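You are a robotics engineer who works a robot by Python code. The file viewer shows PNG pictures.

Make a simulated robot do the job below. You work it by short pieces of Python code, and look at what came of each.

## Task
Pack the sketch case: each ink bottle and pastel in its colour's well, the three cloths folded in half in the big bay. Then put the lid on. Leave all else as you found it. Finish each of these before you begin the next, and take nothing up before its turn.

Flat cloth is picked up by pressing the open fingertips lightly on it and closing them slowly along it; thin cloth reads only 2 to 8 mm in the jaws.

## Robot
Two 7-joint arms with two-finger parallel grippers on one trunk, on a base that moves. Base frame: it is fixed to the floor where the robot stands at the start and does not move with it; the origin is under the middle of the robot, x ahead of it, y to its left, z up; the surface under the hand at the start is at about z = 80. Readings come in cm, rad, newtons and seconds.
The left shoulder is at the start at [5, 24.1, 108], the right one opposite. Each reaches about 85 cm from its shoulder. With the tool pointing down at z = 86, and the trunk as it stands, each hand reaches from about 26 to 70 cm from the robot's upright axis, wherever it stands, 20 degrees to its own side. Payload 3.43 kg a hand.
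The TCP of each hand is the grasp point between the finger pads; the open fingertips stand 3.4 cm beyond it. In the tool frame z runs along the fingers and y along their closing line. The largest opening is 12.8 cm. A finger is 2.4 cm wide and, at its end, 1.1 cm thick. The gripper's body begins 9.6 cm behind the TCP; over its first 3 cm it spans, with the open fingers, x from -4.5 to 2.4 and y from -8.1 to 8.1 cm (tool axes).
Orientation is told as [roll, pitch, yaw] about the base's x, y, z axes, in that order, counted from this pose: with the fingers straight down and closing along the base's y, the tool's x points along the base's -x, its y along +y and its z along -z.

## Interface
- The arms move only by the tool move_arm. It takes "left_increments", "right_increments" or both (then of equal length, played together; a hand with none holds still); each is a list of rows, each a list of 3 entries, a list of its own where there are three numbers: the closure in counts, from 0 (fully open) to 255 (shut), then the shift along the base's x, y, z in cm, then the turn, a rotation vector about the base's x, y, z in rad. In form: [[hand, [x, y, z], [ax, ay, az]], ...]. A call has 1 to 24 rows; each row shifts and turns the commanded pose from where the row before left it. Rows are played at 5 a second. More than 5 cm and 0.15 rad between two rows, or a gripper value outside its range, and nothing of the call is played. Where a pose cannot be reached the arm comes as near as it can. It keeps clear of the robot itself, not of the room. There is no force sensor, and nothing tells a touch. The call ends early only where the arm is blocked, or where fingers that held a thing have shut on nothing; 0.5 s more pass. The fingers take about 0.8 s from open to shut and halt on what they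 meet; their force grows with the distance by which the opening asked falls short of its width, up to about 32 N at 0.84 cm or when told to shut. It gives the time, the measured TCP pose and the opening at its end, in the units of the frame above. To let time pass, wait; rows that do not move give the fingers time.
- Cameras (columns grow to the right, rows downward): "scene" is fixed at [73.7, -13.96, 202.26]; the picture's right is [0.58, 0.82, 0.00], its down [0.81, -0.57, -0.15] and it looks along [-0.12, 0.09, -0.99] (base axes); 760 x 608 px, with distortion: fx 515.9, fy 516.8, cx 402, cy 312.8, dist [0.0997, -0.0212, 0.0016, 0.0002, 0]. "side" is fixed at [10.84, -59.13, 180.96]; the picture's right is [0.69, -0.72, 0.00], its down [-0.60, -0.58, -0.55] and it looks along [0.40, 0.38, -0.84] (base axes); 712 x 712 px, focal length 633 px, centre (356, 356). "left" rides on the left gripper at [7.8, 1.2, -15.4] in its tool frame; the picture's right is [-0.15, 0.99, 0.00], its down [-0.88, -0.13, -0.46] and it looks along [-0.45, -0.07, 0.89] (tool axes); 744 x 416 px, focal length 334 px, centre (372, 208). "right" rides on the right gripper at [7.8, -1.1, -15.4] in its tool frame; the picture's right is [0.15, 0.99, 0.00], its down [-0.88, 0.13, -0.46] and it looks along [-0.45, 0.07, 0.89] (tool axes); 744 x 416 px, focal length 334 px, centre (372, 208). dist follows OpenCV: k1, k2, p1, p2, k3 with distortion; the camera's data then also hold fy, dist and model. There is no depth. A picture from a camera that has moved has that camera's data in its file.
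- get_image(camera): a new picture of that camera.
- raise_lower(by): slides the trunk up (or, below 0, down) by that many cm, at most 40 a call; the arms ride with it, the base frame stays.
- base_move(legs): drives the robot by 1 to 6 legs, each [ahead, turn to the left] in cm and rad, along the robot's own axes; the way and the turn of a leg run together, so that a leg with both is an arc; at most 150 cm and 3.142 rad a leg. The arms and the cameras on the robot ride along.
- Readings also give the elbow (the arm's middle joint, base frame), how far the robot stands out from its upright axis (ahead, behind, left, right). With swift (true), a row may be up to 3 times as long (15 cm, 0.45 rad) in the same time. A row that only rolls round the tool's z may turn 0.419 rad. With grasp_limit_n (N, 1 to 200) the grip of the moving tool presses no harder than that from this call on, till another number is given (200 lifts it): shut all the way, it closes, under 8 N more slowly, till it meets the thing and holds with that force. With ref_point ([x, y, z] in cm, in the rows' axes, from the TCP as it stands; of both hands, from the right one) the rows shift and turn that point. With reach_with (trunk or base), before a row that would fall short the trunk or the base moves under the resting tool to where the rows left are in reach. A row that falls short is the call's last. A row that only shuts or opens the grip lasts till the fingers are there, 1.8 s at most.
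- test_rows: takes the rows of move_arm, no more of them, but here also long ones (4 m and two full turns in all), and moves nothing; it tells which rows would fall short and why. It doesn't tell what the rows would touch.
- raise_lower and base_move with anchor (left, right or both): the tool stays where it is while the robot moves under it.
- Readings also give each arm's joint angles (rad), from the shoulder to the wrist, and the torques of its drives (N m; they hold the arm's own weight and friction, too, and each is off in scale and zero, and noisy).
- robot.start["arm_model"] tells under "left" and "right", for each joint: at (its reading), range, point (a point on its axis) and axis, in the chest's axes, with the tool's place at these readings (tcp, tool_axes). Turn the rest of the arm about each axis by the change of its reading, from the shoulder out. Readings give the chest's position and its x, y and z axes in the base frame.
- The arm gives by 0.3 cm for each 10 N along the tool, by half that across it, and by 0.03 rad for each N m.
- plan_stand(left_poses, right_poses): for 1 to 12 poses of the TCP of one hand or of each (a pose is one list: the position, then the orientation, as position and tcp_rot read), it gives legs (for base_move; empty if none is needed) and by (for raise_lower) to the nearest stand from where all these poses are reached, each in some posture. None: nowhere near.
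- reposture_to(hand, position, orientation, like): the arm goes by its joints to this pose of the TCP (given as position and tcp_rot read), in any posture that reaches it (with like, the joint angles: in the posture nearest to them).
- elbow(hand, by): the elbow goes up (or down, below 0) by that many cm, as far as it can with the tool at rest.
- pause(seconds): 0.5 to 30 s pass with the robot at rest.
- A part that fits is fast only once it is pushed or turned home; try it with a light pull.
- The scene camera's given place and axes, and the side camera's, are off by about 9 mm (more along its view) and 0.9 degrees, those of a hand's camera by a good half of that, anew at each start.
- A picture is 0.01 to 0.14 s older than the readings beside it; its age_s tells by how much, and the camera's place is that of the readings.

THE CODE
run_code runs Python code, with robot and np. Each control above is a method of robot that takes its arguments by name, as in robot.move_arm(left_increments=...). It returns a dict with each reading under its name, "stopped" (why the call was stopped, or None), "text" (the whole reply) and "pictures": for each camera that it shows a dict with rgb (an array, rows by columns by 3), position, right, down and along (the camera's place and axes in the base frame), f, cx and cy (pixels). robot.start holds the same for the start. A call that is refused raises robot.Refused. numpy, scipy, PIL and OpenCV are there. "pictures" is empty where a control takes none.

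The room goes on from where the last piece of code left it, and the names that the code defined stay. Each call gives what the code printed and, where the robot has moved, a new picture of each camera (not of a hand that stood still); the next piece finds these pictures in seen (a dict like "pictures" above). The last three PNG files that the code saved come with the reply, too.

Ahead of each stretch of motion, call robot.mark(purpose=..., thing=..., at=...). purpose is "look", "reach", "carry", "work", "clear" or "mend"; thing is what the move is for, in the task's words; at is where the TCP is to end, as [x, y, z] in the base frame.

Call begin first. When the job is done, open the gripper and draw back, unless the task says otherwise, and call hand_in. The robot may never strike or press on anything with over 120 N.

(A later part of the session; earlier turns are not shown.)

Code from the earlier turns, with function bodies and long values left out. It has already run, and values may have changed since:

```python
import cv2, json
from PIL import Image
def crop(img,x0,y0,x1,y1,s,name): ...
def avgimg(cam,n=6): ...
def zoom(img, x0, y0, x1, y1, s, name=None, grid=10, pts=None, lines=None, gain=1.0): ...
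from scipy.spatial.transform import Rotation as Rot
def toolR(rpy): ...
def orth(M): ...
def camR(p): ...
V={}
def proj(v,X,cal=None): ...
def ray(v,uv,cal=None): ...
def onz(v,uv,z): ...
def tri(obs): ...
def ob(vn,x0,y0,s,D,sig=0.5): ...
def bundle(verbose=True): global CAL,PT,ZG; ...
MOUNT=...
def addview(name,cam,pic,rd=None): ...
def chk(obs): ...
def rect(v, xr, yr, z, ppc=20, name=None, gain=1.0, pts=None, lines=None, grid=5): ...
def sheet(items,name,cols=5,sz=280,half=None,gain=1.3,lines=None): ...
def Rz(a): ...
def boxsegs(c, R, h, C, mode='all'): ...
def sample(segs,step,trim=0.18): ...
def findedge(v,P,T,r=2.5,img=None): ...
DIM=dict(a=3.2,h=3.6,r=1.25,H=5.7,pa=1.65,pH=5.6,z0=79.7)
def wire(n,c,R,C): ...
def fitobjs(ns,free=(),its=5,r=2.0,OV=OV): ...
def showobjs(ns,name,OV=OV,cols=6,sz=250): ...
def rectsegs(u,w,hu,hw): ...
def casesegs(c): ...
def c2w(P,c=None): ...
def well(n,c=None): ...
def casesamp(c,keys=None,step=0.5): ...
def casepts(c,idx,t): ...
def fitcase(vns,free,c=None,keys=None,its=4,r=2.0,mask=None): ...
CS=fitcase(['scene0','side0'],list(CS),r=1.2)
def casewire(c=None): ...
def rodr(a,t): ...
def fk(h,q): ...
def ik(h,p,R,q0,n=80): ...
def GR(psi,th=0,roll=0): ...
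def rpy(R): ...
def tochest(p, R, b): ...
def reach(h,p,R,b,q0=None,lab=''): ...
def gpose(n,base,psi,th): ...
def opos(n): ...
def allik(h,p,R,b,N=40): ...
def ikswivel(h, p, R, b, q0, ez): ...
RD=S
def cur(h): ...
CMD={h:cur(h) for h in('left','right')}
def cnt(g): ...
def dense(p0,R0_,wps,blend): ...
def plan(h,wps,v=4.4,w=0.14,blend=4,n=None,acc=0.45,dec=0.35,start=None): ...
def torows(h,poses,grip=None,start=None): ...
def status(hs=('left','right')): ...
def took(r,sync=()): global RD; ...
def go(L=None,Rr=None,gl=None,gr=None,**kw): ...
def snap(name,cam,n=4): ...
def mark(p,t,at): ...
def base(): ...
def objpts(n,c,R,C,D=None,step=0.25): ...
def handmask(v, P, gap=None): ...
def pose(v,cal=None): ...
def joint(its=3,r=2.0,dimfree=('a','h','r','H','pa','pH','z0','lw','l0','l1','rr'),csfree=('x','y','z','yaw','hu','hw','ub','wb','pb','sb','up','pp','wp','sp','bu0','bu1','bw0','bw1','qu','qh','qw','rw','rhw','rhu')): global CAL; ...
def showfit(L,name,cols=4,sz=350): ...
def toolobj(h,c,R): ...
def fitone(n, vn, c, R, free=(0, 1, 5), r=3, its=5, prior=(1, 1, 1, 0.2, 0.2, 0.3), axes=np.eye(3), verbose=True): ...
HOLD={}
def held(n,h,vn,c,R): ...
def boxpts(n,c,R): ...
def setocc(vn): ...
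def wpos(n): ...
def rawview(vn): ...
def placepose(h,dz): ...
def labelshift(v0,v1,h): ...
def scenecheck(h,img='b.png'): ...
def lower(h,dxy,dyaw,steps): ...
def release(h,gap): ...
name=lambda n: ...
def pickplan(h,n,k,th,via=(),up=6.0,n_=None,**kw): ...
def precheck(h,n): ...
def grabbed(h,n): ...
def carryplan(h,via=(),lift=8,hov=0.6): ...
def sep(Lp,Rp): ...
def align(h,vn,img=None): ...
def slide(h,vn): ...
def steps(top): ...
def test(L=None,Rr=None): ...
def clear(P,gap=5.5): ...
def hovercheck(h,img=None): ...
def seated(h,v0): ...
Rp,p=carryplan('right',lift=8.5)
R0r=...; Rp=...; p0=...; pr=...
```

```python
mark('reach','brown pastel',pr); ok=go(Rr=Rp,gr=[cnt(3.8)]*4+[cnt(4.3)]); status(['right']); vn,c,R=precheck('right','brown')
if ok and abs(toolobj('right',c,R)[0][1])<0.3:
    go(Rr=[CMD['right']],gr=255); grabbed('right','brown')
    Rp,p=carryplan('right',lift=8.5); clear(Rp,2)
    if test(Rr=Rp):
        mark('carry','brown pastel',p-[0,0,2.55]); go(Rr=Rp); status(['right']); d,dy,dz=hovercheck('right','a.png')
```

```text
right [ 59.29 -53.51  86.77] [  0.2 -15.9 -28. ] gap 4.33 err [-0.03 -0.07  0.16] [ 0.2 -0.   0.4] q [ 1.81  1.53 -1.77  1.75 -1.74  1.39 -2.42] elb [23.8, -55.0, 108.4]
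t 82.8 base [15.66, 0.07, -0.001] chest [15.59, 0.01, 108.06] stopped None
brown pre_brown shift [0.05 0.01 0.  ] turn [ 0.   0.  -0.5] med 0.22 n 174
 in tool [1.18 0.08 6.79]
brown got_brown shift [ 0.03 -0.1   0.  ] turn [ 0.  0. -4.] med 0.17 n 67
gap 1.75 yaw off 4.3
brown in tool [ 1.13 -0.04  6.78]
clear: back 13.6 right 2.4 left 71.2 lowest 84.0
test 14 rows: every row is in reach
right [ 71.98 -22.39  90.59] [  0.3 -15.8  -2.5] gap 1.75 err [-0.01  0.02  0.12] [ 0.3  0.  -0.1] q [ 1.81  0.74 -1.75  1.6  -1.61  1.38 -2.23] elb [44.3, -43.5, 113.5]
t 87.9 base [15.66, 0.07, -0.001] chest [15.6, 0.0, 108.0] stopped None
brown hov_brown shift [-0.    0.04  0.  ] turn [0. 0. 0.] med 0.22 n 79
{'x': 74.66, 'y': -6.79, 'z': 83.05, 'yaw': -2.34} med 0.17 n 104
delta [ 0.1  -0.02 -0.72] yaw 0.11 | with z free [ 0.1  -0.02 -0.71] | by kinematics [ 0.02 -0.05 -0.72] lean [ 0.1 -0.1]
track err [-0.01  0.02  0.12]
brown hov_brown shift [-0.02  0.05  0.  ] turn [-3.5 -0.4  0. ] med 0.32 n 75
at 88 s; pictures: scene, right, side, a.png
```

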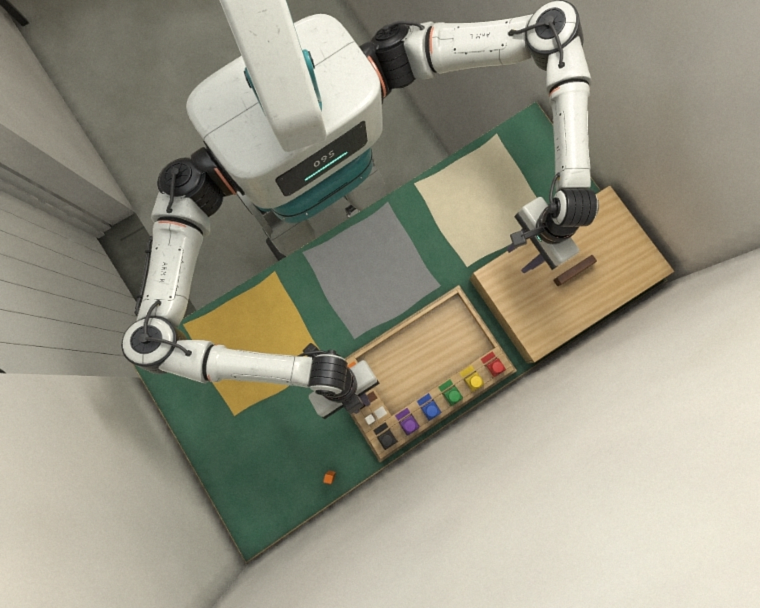

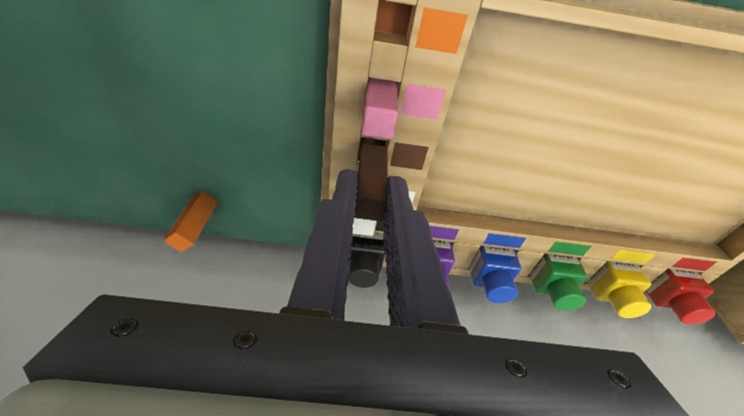

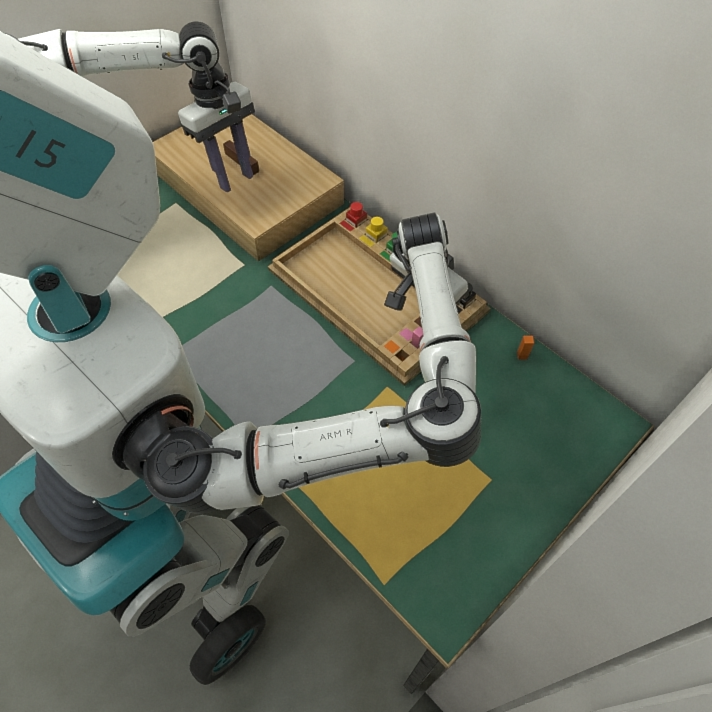

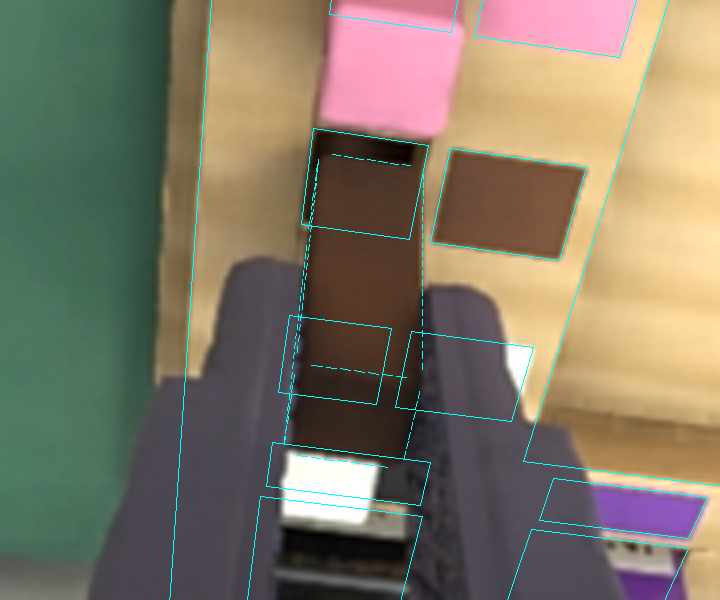

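```python
mark('carry','brown pastel',CMD['right'][0]-[0,0,2.6])
go(Rr=lower('right',[0.09,0.02],0,steps(0.6))); status(['right'])
if seated('right','hov_brown'):
    release('right',3.6)
    p0,R0r=CMD['right']
    Rp,pr,Rr_=pickplan('right','orange',-1,24,via=[(p0+[-0.3,0,6],R0r)],blend=[3,3.],up=5.5,dec=0.25); clear(Rp,4.3)
    if test(Rr=Rp):
        mark('reach','orange pastel',pr); ok=go(Rr=Rp,gr=[cnt(3.6)]*4+[cnt(4.3)]); status(['right']); vn,c,R=precheck('right','orange')
        if ok and abs(toolobj('right',c,R)[0][1])<0.3:
            go(Rr=[CMD['right']],gr=255); grabbed('right','orange')
            Rp,p=carryplan('right',via=[(np.array([68,-29,95.5]),GR(-18,24))],lift=8.5); clear(Rp,2)
            if test(Rr=Rp):
                mark('carry','orange pastel',p-[0,0,2.55]); go(Rr=Rp); status(['right']); d,dy,dz=hovercheck('right','a.png')
```

```text
right [ 72.07 -22.44  88.1 ] [  0.3 -15.8  -2.5] gap 1.75 err [-0.01 -0.05  0.21] [ 0.3  0.  -0.1] q [ 1.77  0.74 -1.76  1.61 -1.64  1.33 -2.21] elb [44.5, -43.5, 112.4]
t 89.7 base [15.66, 0.07, -0.001] chest [15.59, 0.01, 108.0] stopped None
seated? top edges [[198.7, 219.1], [198.7, 219.4]] z err 0.21
clear: back 1.2 right 21.4 left 71.2 lowest 83.0
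test 11 rows: every row is in reach
right [ 81.24 -36.83  86.71] [  0.  -23.9 -48.1] gap 4.33 err [-0.02 -0.06  0.12] [0.1 0.1 0.2] q [ 1.72  0.61 -1.85  1.07 -1.78  1.35 -1.8 ] elb [46.9, -40.4, 111.2]
t 93.1 base [15.66, 0.07, -0.001] chest [15.6, 0.01, 107.92] stopped None
orange pre_orange shift [ 0.08 -0.03  0.  ] turn [0.  0.  1.2] med 0.30 n 174
 in tool [1.78 0.1  6.64]
orange got_orange shift [ 0.07 -0.09  0.  ] turn [0.  0.  1.9] med 0.30 n 90
gap 1.75 yaw off -1.7
orange in tool [1.75 0.05 6.71]
clear: back 2.0 right 22.2 left 71.3 lowest 84.0
test 12 rows: every row is in reach
right [ 63.43 -22.12  90.65] [  0.  -23.7  -2.4] gap 1.75 err [-0.02  0.02  0.17] [ 0.   0.2 -0. ] q [ 1.89  0.95 -1.8   2.11 -1.78  1.36 -1.91] elb [39.5, -48.1, 113.8]
t 97.7 base [15.66, 0.07, -0.001] chest [15.6, 0.01, 107.98] stopped None
orange hov_orange shift [-0.01 -0.02  0.  ] turn [0. 0. 0.] med 0.42 n 89
{'x': 74.55, 'y': -6.78, 'z': 83.15, 'yaw': -2.3} med 0.15 n 63
delta [ 0.12  0.07 -0.77] yaw 0.12 | with z free [ 0.03  0.05 -0.66] | by kinematics [ 0.04 -0.02 -0.77] lean [ 0.2 -0. ]
track err [-0.02  0.02  0.17]
orange hov_orange shift [-0.01 -0.06  0.  ] turn [1.6 0.3 0. ] med 0.34 n 69
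at 98 s; pictures: scene, right, side, a.png
```

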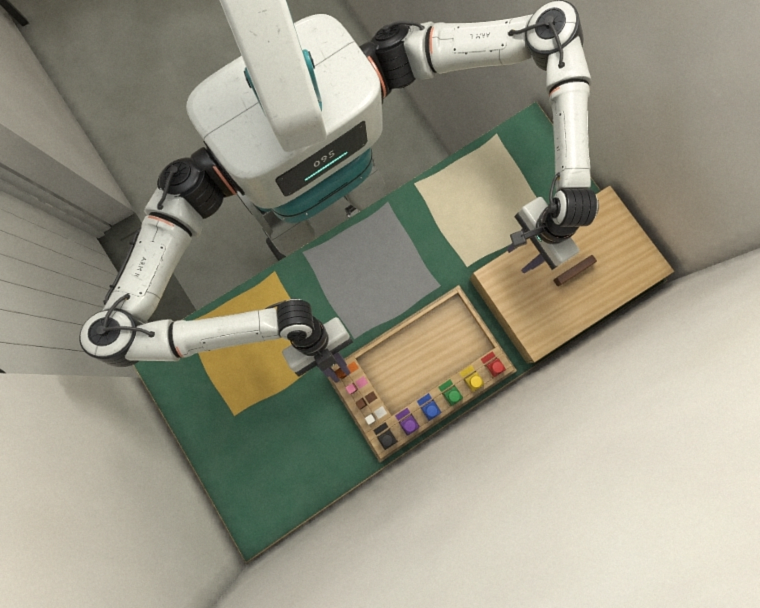

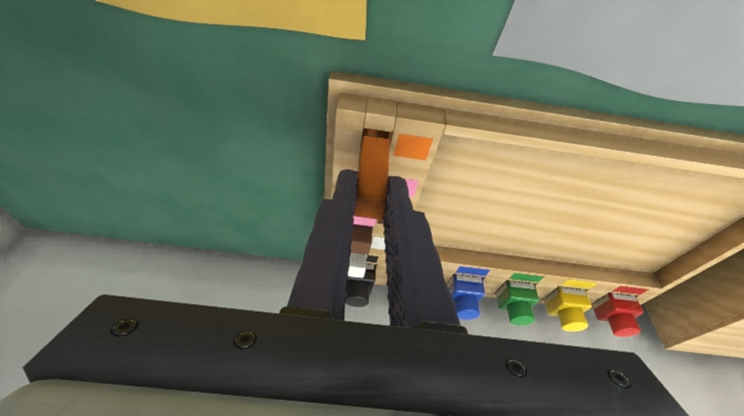

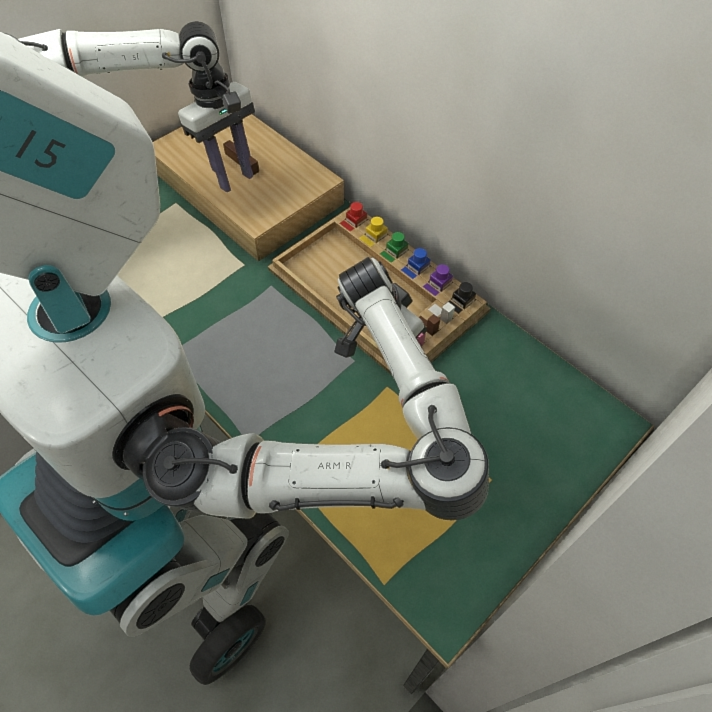

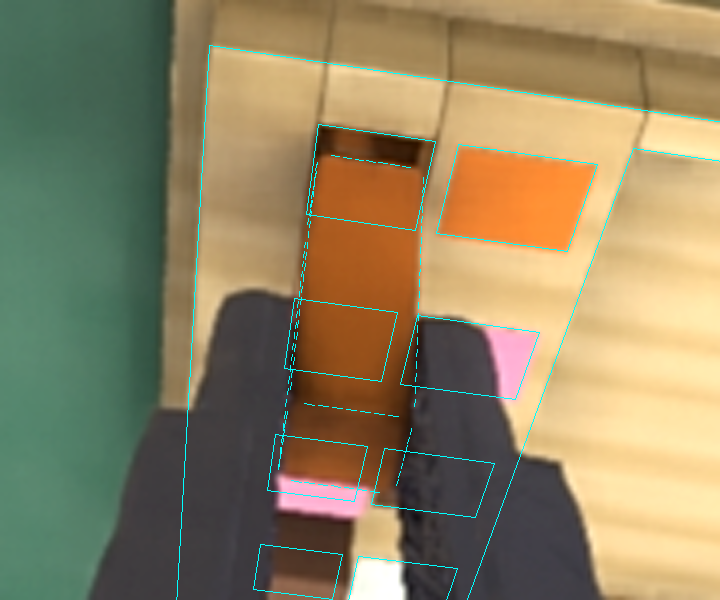

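```python
mark('carry','orange pastel',CMD['right'][0]-[0,0,2.6])
go(Rr=lower('right',[0.08,0.09],0,steps(0.6))); status(['right'])
if seated('right','hov_orange'): release('right',3.8)
print({k:v.round(2).tolist() for k,v in PT.items()},DIM['z0'])
def clothoutline(v,n,z=80.1):
    im=np.array(rect(v,(28,66),(-55,50),z,10,None,grid=0)).astype(np.float32); cs=np.array([PT[n+k] for k in('NL','NR','FR','FL')]); c=cs.mean(0)
    i,j=int((66-c[0])*10),int((50-c[1])*10); col=np.median(im[i-20:i+20,j-20:j+20].reshape(-1,3),0); bg=np.array([62,95,75.])
    t=((im-bg)@(col-bg))/((col-bg)@(col-bg)); d=np.linalg.norm(im-bg-t[...,None]*(col-bg),axis=2); m=((t>.5)&(t<1.5)&(d<30)).astype(np.uint8)
    _,lab=cv2.connectedComponents(cv2.morphologyEx(m,cv2.MORPH_OPEN,np.ones((3,3),np.uint8))); m=lab==lab[i,j]
    for y in np.linspace(c[1]+10,c[1]-10,9):
        r=np.nonzero(m[:,int((50-y)*10)])[0]; print('  y %.1f x %.1f..%.1f mid %.2f'%(y,66-r.max()/10,66-r.min()/10,66-(r.max()+r.min())/20),end='')
    r=np.nonzero(m[i])[0]; print('\n',n,'at x %.1f: y %.2f..%.2f'%(c[0],50-r.max()/10,50-r.min()/10))
clothoutline(V['scene0'],'Y'); clothoutline(V['scene0'],'G'); clothoutline(V['scene0'],'C')
```

```text
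right [ 63.52 -22.08  88.05] [  0.  -23.7  -2.5] gap 1.75 err [-0.01 -0.03  0.15] [ 0.   0.2 -0.1] q [ 1.84  0.94 -1.82  2.11 -1.85  1.32 -1.88] elb [39.9, -48.0, 112.7]
t 99.7 base [15.66, 0.07, -0.001] chest [15.59, 0.01, 107.98] stopped None
seated? top edges [[200.1, 217.4], [200.0, 218.1]] z err 0.15
{'CFL': [61.93, 42.41, 80.07], 'CFR': [60.48, 17.45, 80.09], 'CNL': [36.73, 44.13, 80.06], 'CNR': [35.29, 19.24, 80.08], 'GFL': [60.54, 9.44, 80.07], 'GFR': [59.06, -15.45, 80.07], 'GNL': [35.37, 11.23, 80.04], 'GNR': [33.87, -13.69, 80.02], 'LFL': [89.4, 53.89, 86.69], 'LFR': [87.83, 15.12, 86.82], 'LNR': [63.37, 16.28, 86.45], 'TFR': [86.21, -62.85, 79.36], 'TNL': [35.61, 57.39, 79.7], 'TNR': [30.79, -60.83, 79.38], 'YFL': [59.08, -23.54, 80.07], 'YFR': [57.74, -48.4, 80.1], 'YNL': [33.97, -21.73, 80.01], 'YNR': [32.58, -46.68, 80.04], 'black': [48.27, -19.56, 85.38], 'blue': [39.52, -55.61, 85.41], 'brown': [59.84, -53.59, 85.25], 'green': [38.75, 14.94, 85.4], 'orange': [81.78, -37.39, 85.25], 'pink': [47.92, 12.82, 85.25], 'purple': [55.86, -20.67, 85.39], 'red': [53.09, 12.22, 85.37], 'white': [38.95, -18.17, 85.24], 'yellow': [76.3, -51.65, 85.41]} 79.9204069662245
  y -25.1 x 34.4..59.1 mid 46.75  y -27.6 x 34.5..59.0 mid 46.75  y -30.1 x 34.4..59.1 mid 46.75  y -32.6 x 34.1..59.2 mid 46.65  y -35.1 x 33.9..59.3 mid 46.60  y -37.6 x 33.8..59.1 mid 46.45  y -40.1 x 33.7..58.6 mid 46.15  y -42.6 x 33.4..58.2 mid 45.80  y -45.1 x 32.9..57.8 mid 45.35
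 Y at x 45.8: y -48.20..-22.80
  y 7.9 x 35.9..60.5 mid 48.20  y 5.4 x 35.9..60.4 mid 48.15  y 2.9 x 37.5..60.4 mid 48.95  y 0.4 x 35.4..60.6 mid 48.00  y -2.1 x 35.3..60.6 mid 47.95  y -4.6 x 35.2..60.5 mid 47.85  y -7.1 x 35.1..60.0 mid 47.55  y -9.6 x 34.8..59.5 mid 47.15  y -12.1 x 34.3..59.2 mid 46.75
 G at x 47.2: y -15.20..10.10
  y 40.8 x 37.1..61.8 mid 49.45  y 38.3 x 37.3..61.7 mid 49.50  y 35.8 x 37.0..61.8 mid 49.40  y 33.3 x 36.8..61.9 mid 49.35  y 30.8 x 36.6..61.9 mid 49.25  y 28.3 x 36.6..61.8 mid 49.20  y 25.8 x 36.4..61.3 mid 48.85  y 23.3 x 36.1..60.8 mid 48.45  y 20.8 x 36.8..60.5 mid 48.65
 C at x 48.6: y 17.60..43.00
at 101 s; pictures: scene, right, side
```

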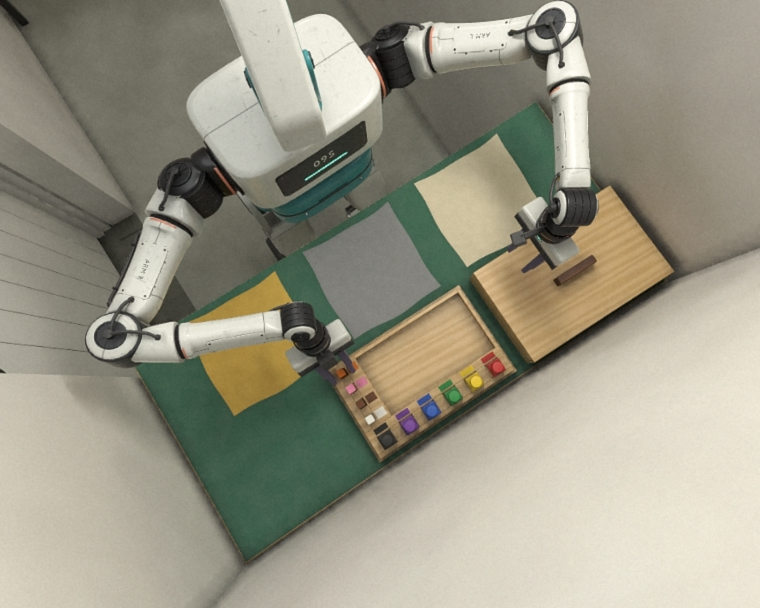

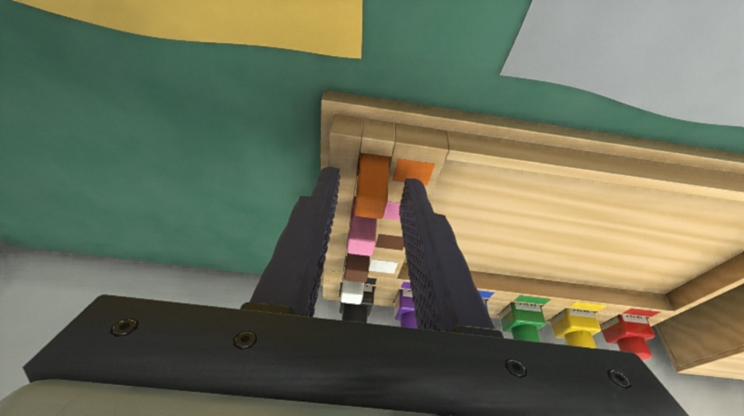

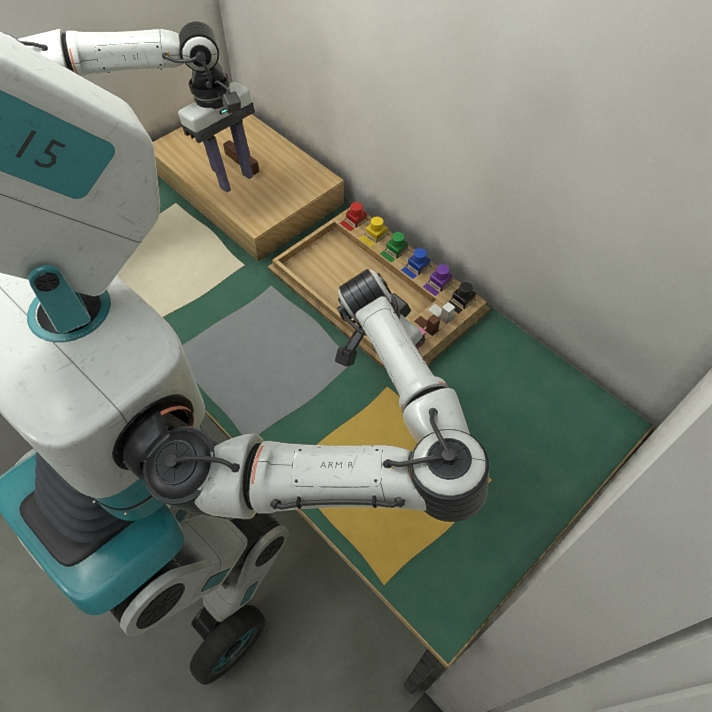

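```python
def cpose(h,tip,yaw,lam,phi=0):
    R=Rz(np.radians(yaw))@Rot.from_euler('y',-np.radians(phi)).as_matrix()@GR(90 if h=='left' else -90,-lam); return np.array(tip,float)-3.4*R[:,2],R
def pair(c,yaw,half,lam,phi=0):
    e=Rz(np.radians(yaw))@[0,half,0]; return cpose('left',np.array(c)+e,yaw,lam,phi),cpose('right',np.array(c)-e,yaw,lam,phi)
cg=np.array([47.45,-2.55,80.])
for lam in(0,3,6,9):
    a,b=pair(cg,-4.2,10.2,lam); up=np.array([0,0,8])
    print(lam,end=' '); test(L=[(a[0]+up+[0,6,0],a[1]),(a[0]+up,a[1]),a],Rr=[(CMD['right'][0]+up,CMD['right'][1]),(b[0]+up,b[1]),b])
bay=lambda u,z:np.r_[c2w([u,(CS['bw0']+CS['bw1'])/2,0])[:2],z]
print(bay(CS['bu0'],83),bay(CS['bu1'],83))
qL=np.array(RD['left_joint angles']);qR=np.array(RD['right_joint angles'])
for lab,b,c,yaw,phi in [('grey',(15.6,0,0,108),cg,-4.2,0),('bayfar',(15.6,0,0,108),bay(4,91),-2.4,20),('baynear',(15.6,0,0,108),bay(-7,82),-2.4,40),
    ('yellow',(15.6,0,-15,108),(46.05,-35.5,80),-4.2,0),('yellow',(15.6,0,-25,108),(46.05,-35.5,80),-4.2,0),('yellow',(11,1,-25,108),(46.05,-35.5,80),-4.2,0),('cream',(15.6,0,10,108),(48.8,30.3,80),-4.2,0),('cream',(15.6,0,20,108),(48.8,30.3,80),-4.2,0),
    ('bayfar',(15.6,0,-15,108),bay(4,91),-2.4,25),('bayfar',(15.6,0,10,108),bay(4,91),-2.4,25)]:
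    a,b_=pair(c,yaw,10.2,7,phi); print(lab,b); reach('left',*a,b,qL); reach('right',*b_,b,qR)
```

```text
0 test 3 rows: every row is in reach
3 test 3 rows: every row is in reach
6 test 3 rows: every row is in reach
9 test 3 rows: every row is in reach
[63.91 -3.22 83.  ] [79.7  -3.88 83.  ]
grey (15.6, 0, 0, 108)
                 l err 0.0  d 30.8 margin 0.30(j4) q [ 1.67  0.63 -1.72  2.22 -1.55  1.33 -0.06] elb [ 47.  41. 110.] cam [32.  2. -8.]
                 r err 0.0  d 27.1 margin 0.16(j4) q [ 1.63  0.84 -1.68  2.35 -1.59  1.37  0.02] elb [ 43. -46. 109.] cam [32. -7. -8.]
bayfar (15.6, 0, 0, 108)
                 l err 0.0  d 52.1 margin 0.70(j6) q [ 1.78  0.33 -1.65  1.23 -1.56  1.31 -0.72] elb [ 50.  32. 114.] cam [57.  1.  1.]
                 r err 0.0  d 49.6 margin 0.67(j6) q [ 1.78  0.53 -1.63  1.38 -1.6   1.33 -0.68] elb [ 48. -38. 114.] cam [56. -8.  1.]
baynear (15.6, 0, 0, 108)
                 l err 0.0  d 33.7 margin 0.41(j4) q [ 1.61  0.6  -1.8   2.11 -2.37  1.23  0.05] elb [ 47.  40. 109.] cam [ 40.   2. -11.]
                 r err 0.0  d 30.9 margin 0.30(j4) q [ 1.53  0.81 -1.73  2.21 -2.41  1.27 -0.  ] elb [ 43. -45. 107.] cam [ 39.  -8. -11.]
yellow (15.6, 0, -15, 108)
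                 l err 0.0  d 48.5 margin 0.23(j2) q [ 1.64 -0.18 -1.67  1.44 -1.52  1.35  0.23] elb [ 54.   7. 110.] cam [ 38. -22.  -8.]
                 r err 0.0  d 39.4 margin 0.51(j6) q [ 1.55  1.32 -1.59  1.87 -1.47  1.5  -1.21] elb [ 16. -56. 108.] cam [ 39. -31.  -8.]
yellow (15.6, 0, -25, 108)
                 l err 0.0  d 45.0 margin 0.43(j2) q [ 1.68  0.03 -1.72  1.62 -1.52  1.31  0.37] elb [ 58.   6. 111.] cam [ 41. -15.  -8.]
                 r err 0.0  d 43.1 margin 0.54(j6) q [ 1.62  1.02 -1.67  1.71 -1.44  1.47 -1.25] elb [ 16. -55. 109.] cam [ 44. -24.  -8.]
yellow (11, 1, -25, 108)
                 l err 0.0  d 47.8 margin 0.45(j2) q [ 1.66  0.04 -1.71  1.48 -1.5   1.33  0.22] elb [ 54.   7. 110.] cam [ 46. -14.  -8.]
                 r err 0.0  d 47.5 margin 0.54(j6) q [ 1.62  0.87 -1.69  1.49 -1.41  1.47 -1.33] elb [ 15. -52. 109.] cam [ 49. -23.  -8.]
cream (15.6, 0, 10, 108)
                 l err 0.0  d 38.6 margin 0.52(j6) q [ 1.58  1.28 -1.62  1.91 -1.47  1.49 -1.19] elb [ 22.  55. 108.] cam [39. 29. -8.]
                 r err 0.0  d 46.0 margin 0.30(j2) q [ 1.65 -0.11 -1.68  1.57 -1.53  1.34  0.35] elb [ 54. -12. 110.] cam [37. 19. -8.]
cream (15.6, 0, 20, 108)
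                 l err 0.0  d 42.4 margin 0.55(j6) q [ 1.63  0.97 -1.69  1.74 -1.43  1.46 -1.24] elb [ 22.  54. 109.] cam [44. 21. -8.]
                 r err 0.0  d 42.4 margin 0.49(j2) q [ 1.67  0.09 -1.71  1.74 -1.55  1.32  0.5 ] elb [ 58. -11. 111.] cam [40. 13. -8.]
bayfar (15.6, 0, -15, 108)
                 l err 0.0  d 43.6 margin 0.68(j6) q [ 1.8   0.81 -1.65  1.69 -1.74  1.33 -0.47] elb [ 54.  36. 113.] cam [53. 15.  1.]
                 r err 0.0  d 53.7 margin 0.55(j2) q [ 1.73  0.15 -1.6   1.13 -1.64  1.24 -0.81] elb [ 43. -35. 113.] cam [55.  6.  1.]
bayfar (15.6, 0, 10, 108)
                 l err 0.0  d 54.1 margin 0.50(j2) q [ 1.75  0.09 -1.63  1.1  -1.62  1.22 -0.78] elb [ 46.  31. 114.] cam [54. -8.  1.]
                 r err 0.0  d 43.2 margin 0.67(j6) q [ 1.78  0.87 -1.62  1.7  -1.74  1.34 -0.52] elb [ 49. -41. 112.] cam [ 52. -18.   1.]
at 101 s; pictures: scene, side
```

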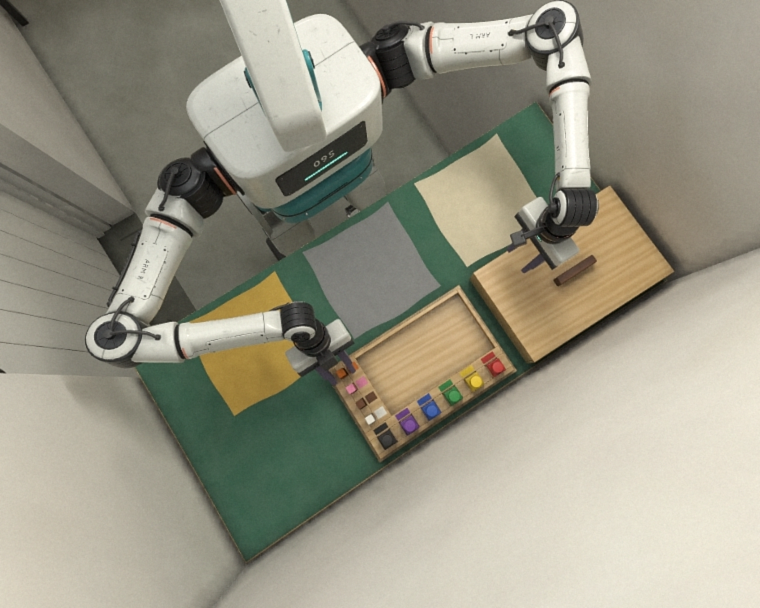

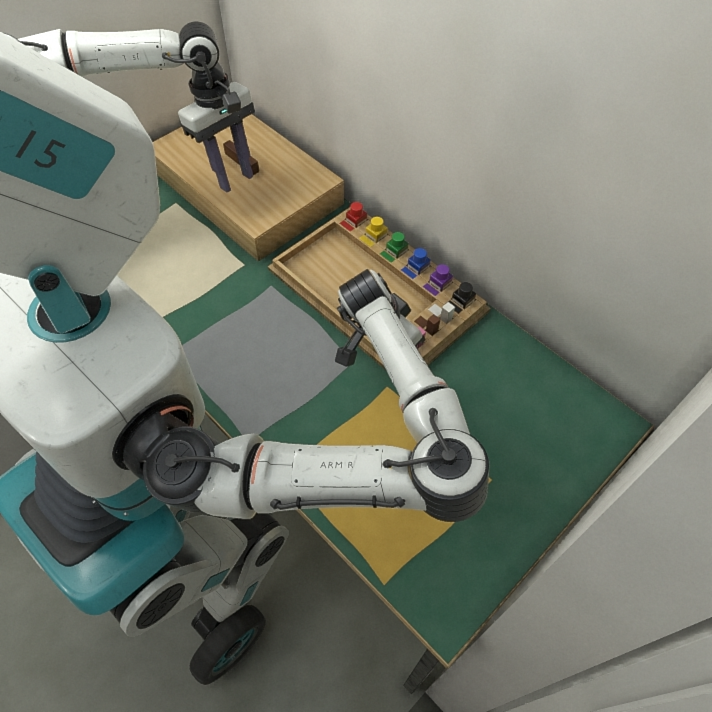

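```python
def cambox(h,p,R,hs=(2.1,2.1,1.2),back=1.25):
    c=p+R@(MOUNT[h][0]-back*MOUNT[h][1][:,2]); Q=R@MOUNT[h][1]; hs=np.array(hs)
    E=[]
    for a in range(3):
        b,d=[i for i in range(3) if i!=a]
        for sb in(-1,1):
            for s2 in(-1,1):
                u=np.zeros(3);u[b]=sb*hs[b];u[d]=s2*hs[d];e=np.zeros(3);e[a]=hs[a];E.append([c+Q@(u-e),c+Q@(u+e)])
    return c,E
s1=snap('scene8','scene',6);s2=snap('side8','side',6)
its=[]
for h,v,pR in[('left',V['side0'],(V['left0']['tcp'],V['left0']['Rt'])),('left',s1,cur('left')),('right',s2,cur('right')),('right',s1,cur('right'))]:
    c,E=cambox(h,*pR); its.append((v,c,E))
sheet(its,'a.png',4,350,half=5)
for lam in(4,6,8):
    a,b=pair([0,0,0],0,10.2,lam); print(lam,np.array(cambox('left',*a)[1])[...,1].min()-np.array(cambox('right',*b)[1])[...,1].max())
```

```text
4 1.1249462199949267
6 2.584724364688835
8 4.066207678511523
at 101 s; pictures: a.png
```

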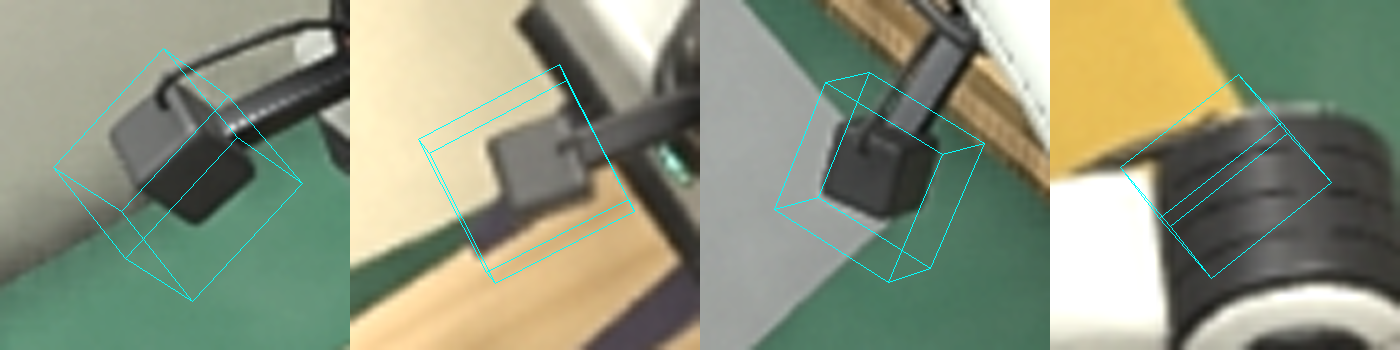

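```python
LAM=4
def camgap(Lp,Rp):
    n=max(len(Lp),len(Rp)); o=[]
    for i in range(n):
        a=Lp[min(i,len(Lp)-1)];b=Rp[min(i,len(Rp)-1)]; o.append(np.linalg.norm(cambox('left',*a)[0]-cambox('right',*b)[0])-3.6)
    print('camera gap min %.1f'%min(o))
def both(wl,wr,**kw):
    a=plan('left',wl,**kw);b=plan('right',wr,**kw);n=max(len(a),len(b)); return plan('left',wl,n=n,**kw),plan('right',wr,n=n,**kw)
up=lambda P,z:(P[0]+[0,0,z],P[1])
a,b=pair([47.45,-2.55,80.05],-4.2,10.2,LAM)
Lp,Rp=both([up(a,6),up(a,0.6)],[(CMD['right'][0]+[-0.5,0,6],CMD['right'][1]),up(b,6),up(b,0.6)],blend=3,dec=0.25)
Lp+=[up(a,0.25),a];Rp+=[up(b,0.25),b]
camgap(Lp,Rp);sep(Lp,Rp)
if test(L=Lp,Rr=Rp):
    mark('reach','grey cloth',b[0]); go(L=Lp,Rr=Rp,gl=cnt(5.0),gr=[cnt(3.8)]*4+[cnt(5.0)]); status(); print(RD['left_joint torques'],RD['right_joint torques'])
```

```text
camera gap min 2.9
hand gaps [33 32 30 27 24 21 18 16 14 11  7  5  4  4  3  3  3  3  3]
test 19 rows: every row is in reach
left [48.28  7.84 83.62] [-0.1  4.  85.8] gap 5.02 err [ 0.07 -0.02  0.18] [-0.  -0.1 -0. ] q [ 2.18  0.39 -2.21  2.19 -1.26  0.9  -0.12] elb [45.3, 34.4, 123.7]
right [ 46.56 -13.01  83.67] [  0.2   4.  -94. ] gap 5.02 err [-0.13 -0.05  0.23] [-0.  -0.2  0.2] q [ 1.8   0.76 -1.84  2.34 -1.53  1.31  0.05] elb [43.9, -44.1, 112.9]
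t 104.6 base [15.66, 0.07, -0.001] chest [15.57, 0.01, 107.99] stopped None
[9.51, 2.0, 3.68, -1.67, -0.02, -0.28, -0.01] [9.0, -1.53, 4.31, -0.52, -0.14, -0.16, 0.12]
at 105 s; pictures: scene, right, left, side
```

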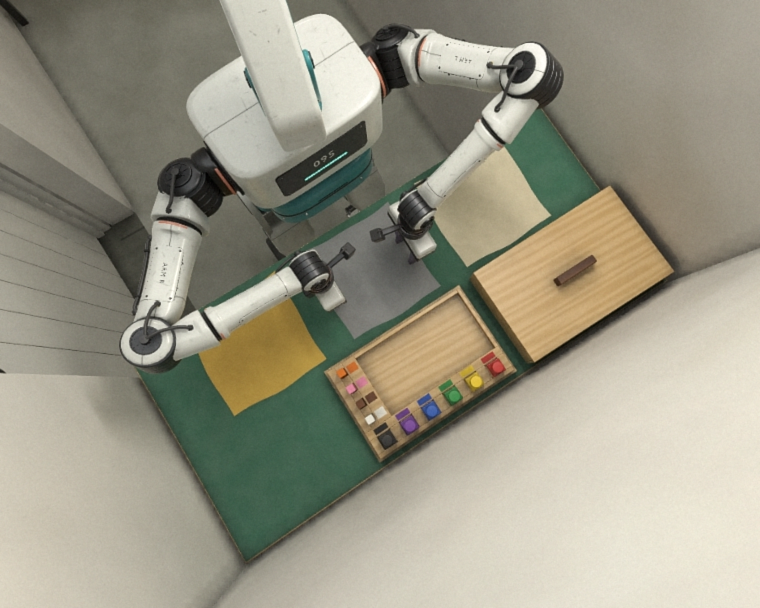

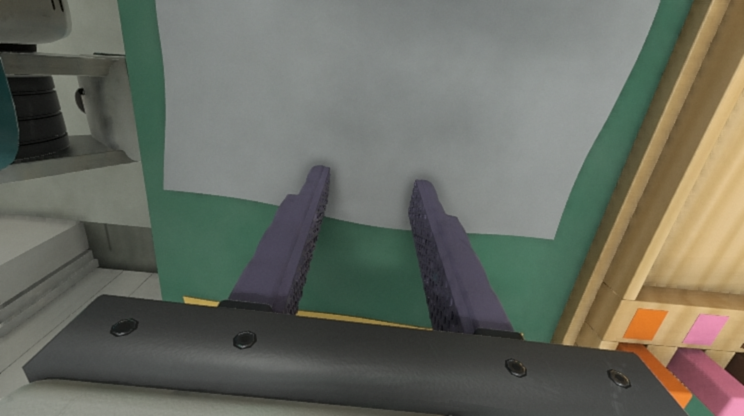

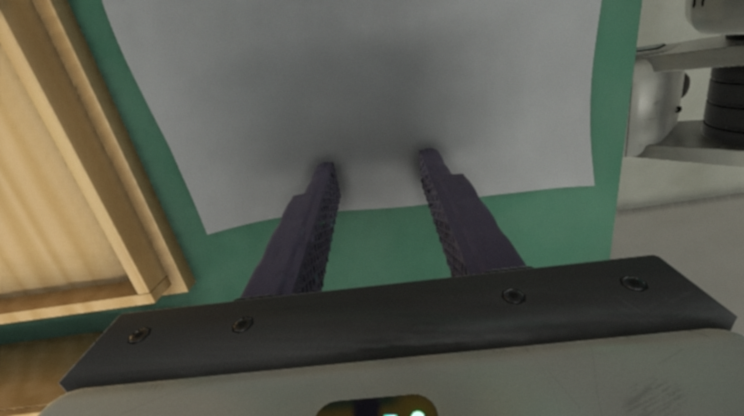

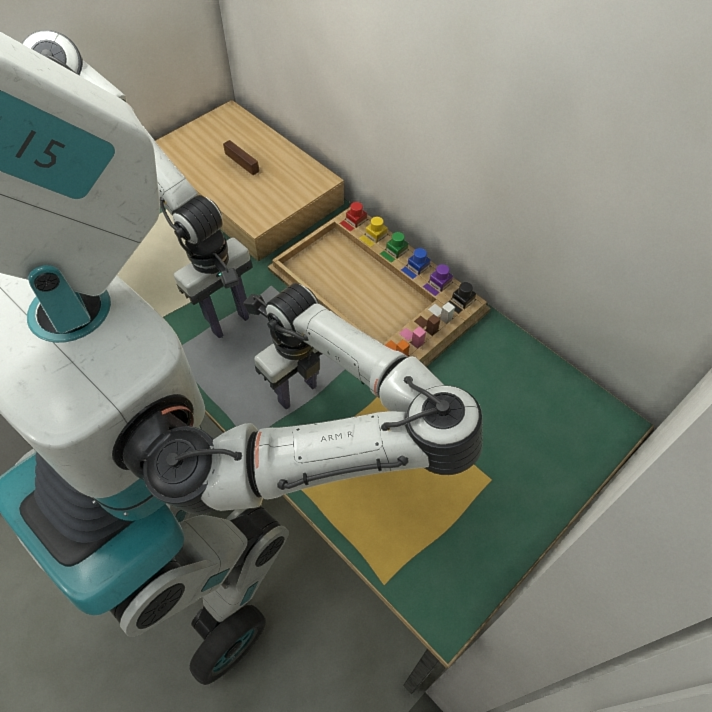

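```python
mark('work','grey cloth',b[0])
G=[cnt(g) for g in(5.0,4.5,4.0,3.5,3.0,2.5,2.0,1.5,0,0,0)]
go(L=[up(a,-0.08)]*len(G),Rr=[up(b,-0.08)]*len(G),gl=G,gr=G,grasp_limit_n=25); status()
```

```text
left [48.24  7.78 83.6 ] [-0.1  3.8 85.6] gap 0.23 err [ 0.03 -0.08  0.24] [ 0.2 -0.1 -0.2] q [ 2.19  0.37 -2.22  2.19 -1.25  0.89 -0.13] elb [45.3, 34.0, 124.0]
right [ 46.54 -13.04  83.62] [  0.3   4.  -94.1] gap 0.23 err [-0.15 -0.08  0.26] [-0.  -0.3  0.1] q [ 1.8   0.76 -1.84  2.34 -1.54  1.31  0.06] elb [43.9, -44.1, 112.9]
t 109.2 base [15.66, 0.07, -0.001] chest [15.55, 0.01, 108.06] stopped None
at 109 s; pictures: scene, right, left, side
```

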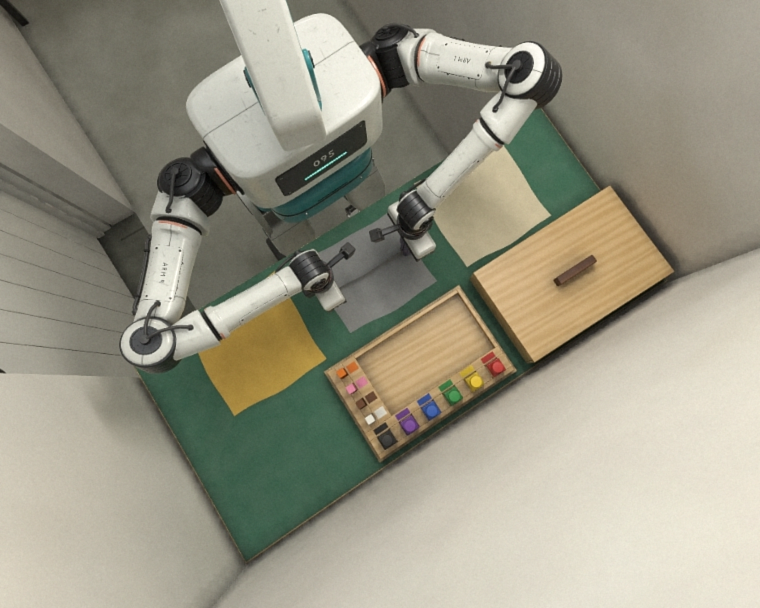

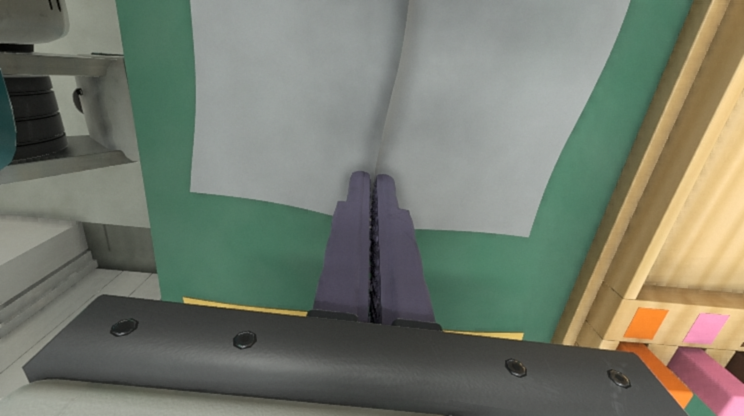

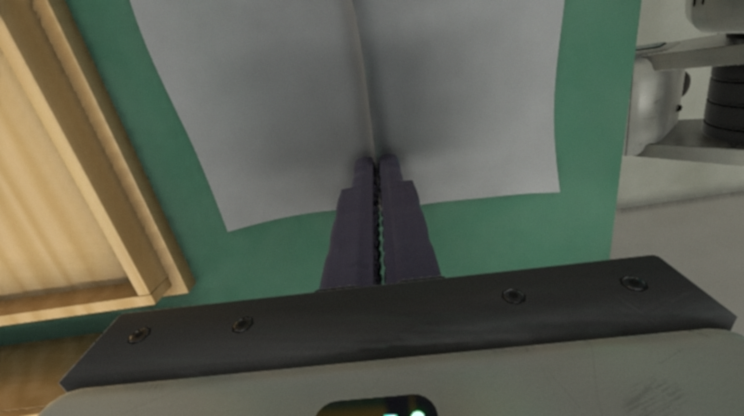

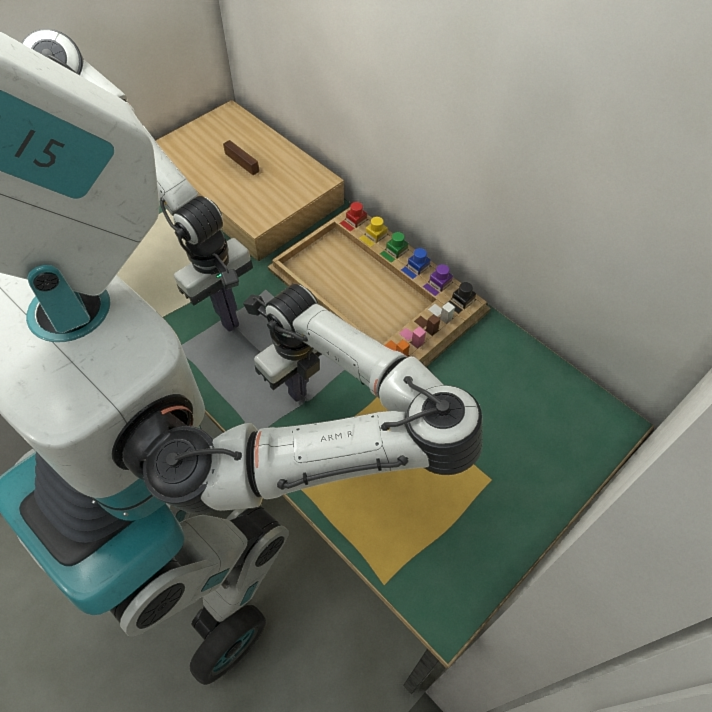

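```python
CY=np.degrees(CS['yaw'])
a1,b1_=pair([47.45,-2.55,95.],-4.2,10.2,LAM); a2,b2=pair(bay(3.3,94.5),CY,10.2,LAM,15)
Lp,Rp=both([a1,a2],[b1_,b2],blend=6,v=3.2,dec=0.18,acc=0.25); camgap(Lp,Rp); clear(Lp,0); clear(Rp,0)
if test(L=Lp,Rr=Rp):
    mark('carry','grey cloth',b2[0]); go(L=Lp,Rr=Rp); status()
v=snap('_sd','side',4); zoom(v['rgb'],260,170,480,380,4,'a.png',0,gain=1.3);
```

```text
camera gap min 2.9
clear: back 7.1 right 59.8 left 41.8 lowest 80.4
clear: back 7.1 right 41.5 left 60.1 lowest 80.4
test 18 rows: every row is in reach
left [77.58  6.58 97.79] [-14.8   3.8  86.3] gap 0.23 err [ 0.   -0.08  0.01] [ 0.1  0.2 -0.3] q [ 2.05  0.17 -2.05  1.04 -1.09  1.26 -0.86] elb [48.4, 27.5, 121.4]
right [ 76.63 -14.26  97.99] [ 15.3   3.8 -91. ] gap 0.23 err [-0.09 -0.06  0.21] [-0.1 -0.3  0.3] q [ 1.88  0.44 -1.68  1.24 -1.46  1.46 -0.75] elb [48.2, -35.5, 116.7]
t 113.5 base [15.66, 0.07, -0.001] chest [15.59, -0.0, 107.99] stopped None
at 114 s; pictures: scene, right, left, side, a.png
```

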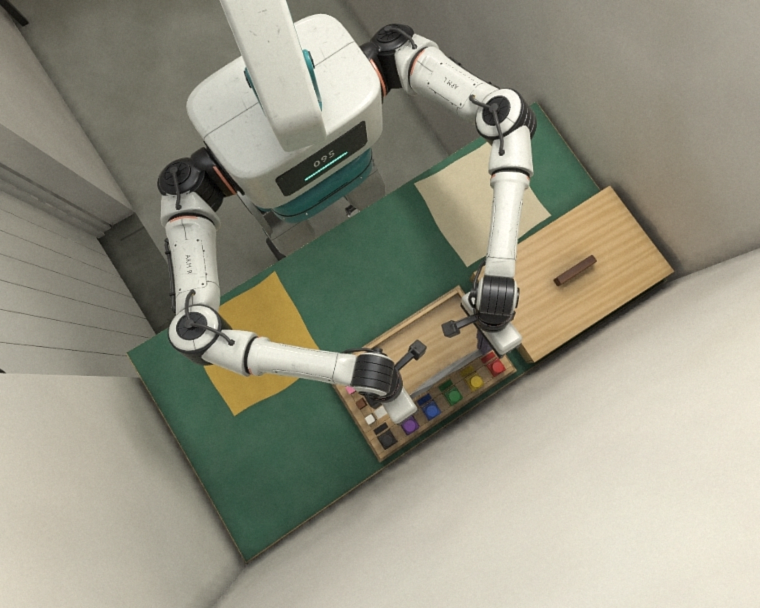

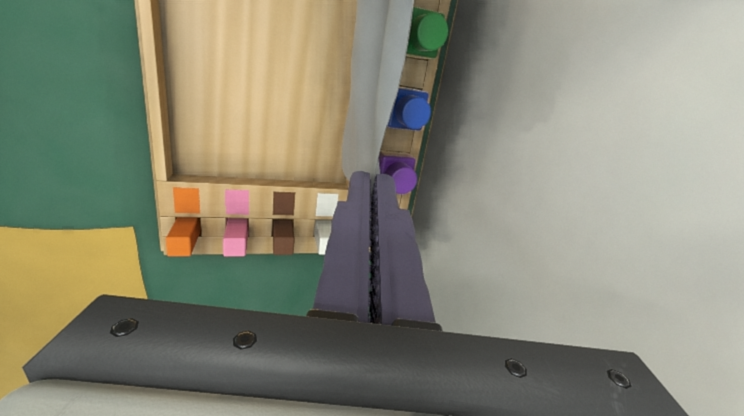

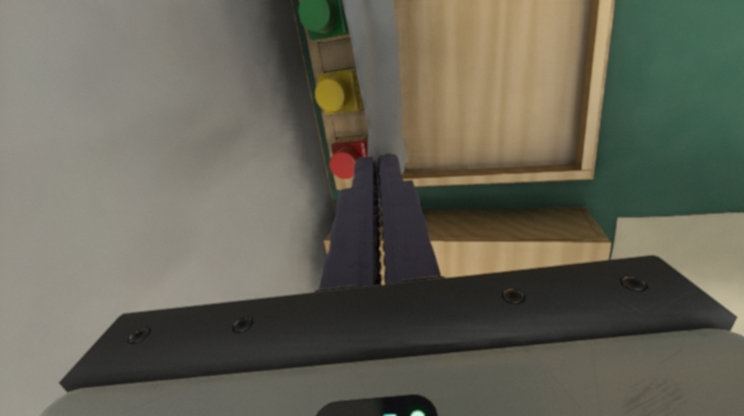

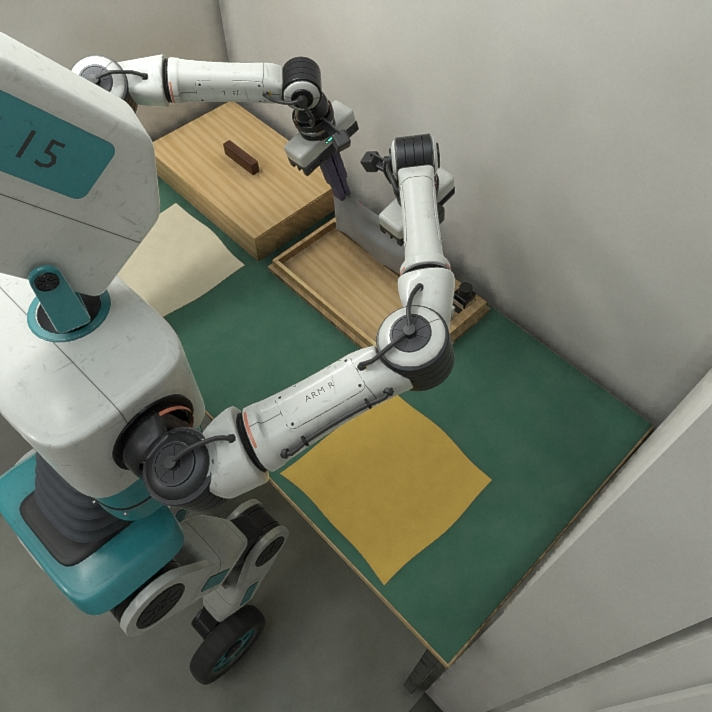

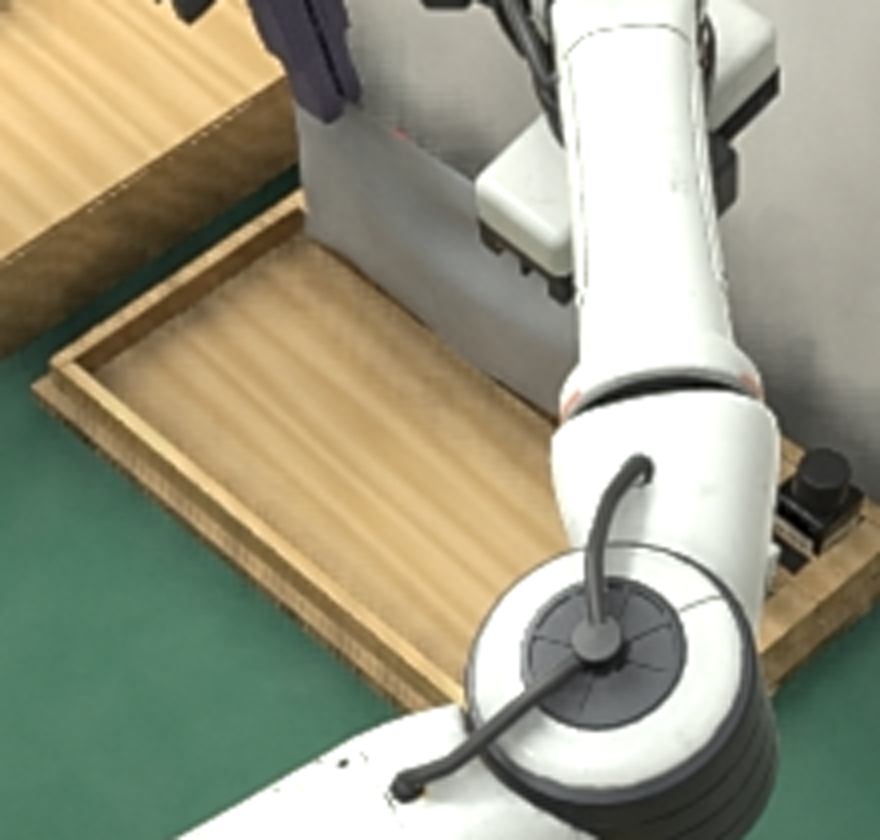

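```python
vs=[snap('_sc','scene',6),snap('_l','left',3),snap('_r','right',3)]
im=Image.new('RGB',(1320,1140))
for i,v in enumerate(vs): im.paste(rect(v,(72,84.5),(-27,17),84,30,None,1.4,lines=[c2w(s) for s in casesegs(CS)['bay']],grid=2),(0,380*i))
im.save('a.png')
sdv=V['_sd']
for uv in[(260+305/4,170+237/4),(260+345/4,170+255/4),(260+450/4,170+347/4),(260+555/4,170+420/4)]:
    print([onz(sdv,np.array(uv)-.5,z).round(1).tolist() for z in(83,84,85)])
```

```text
[[79.0, 8.9, 83.0], [78.3, 8.2, 84.0], [77.6, 7.5, 85.0]]
[[79.5, 6.4, 83.0], [78.8, 5.8, 84.0], [78.1, 5.1, 85.0]]
[[78.6, -1.9, 83.0], [77.9, -2.5, 84.0], [77.2, -3.1, 85.0]]
[[78.7, -9.0, 83.0], [78.0, -9.5, 84.0], [77.3, -10.0, 85.0]]
at 114 s; pictures: a.png
```

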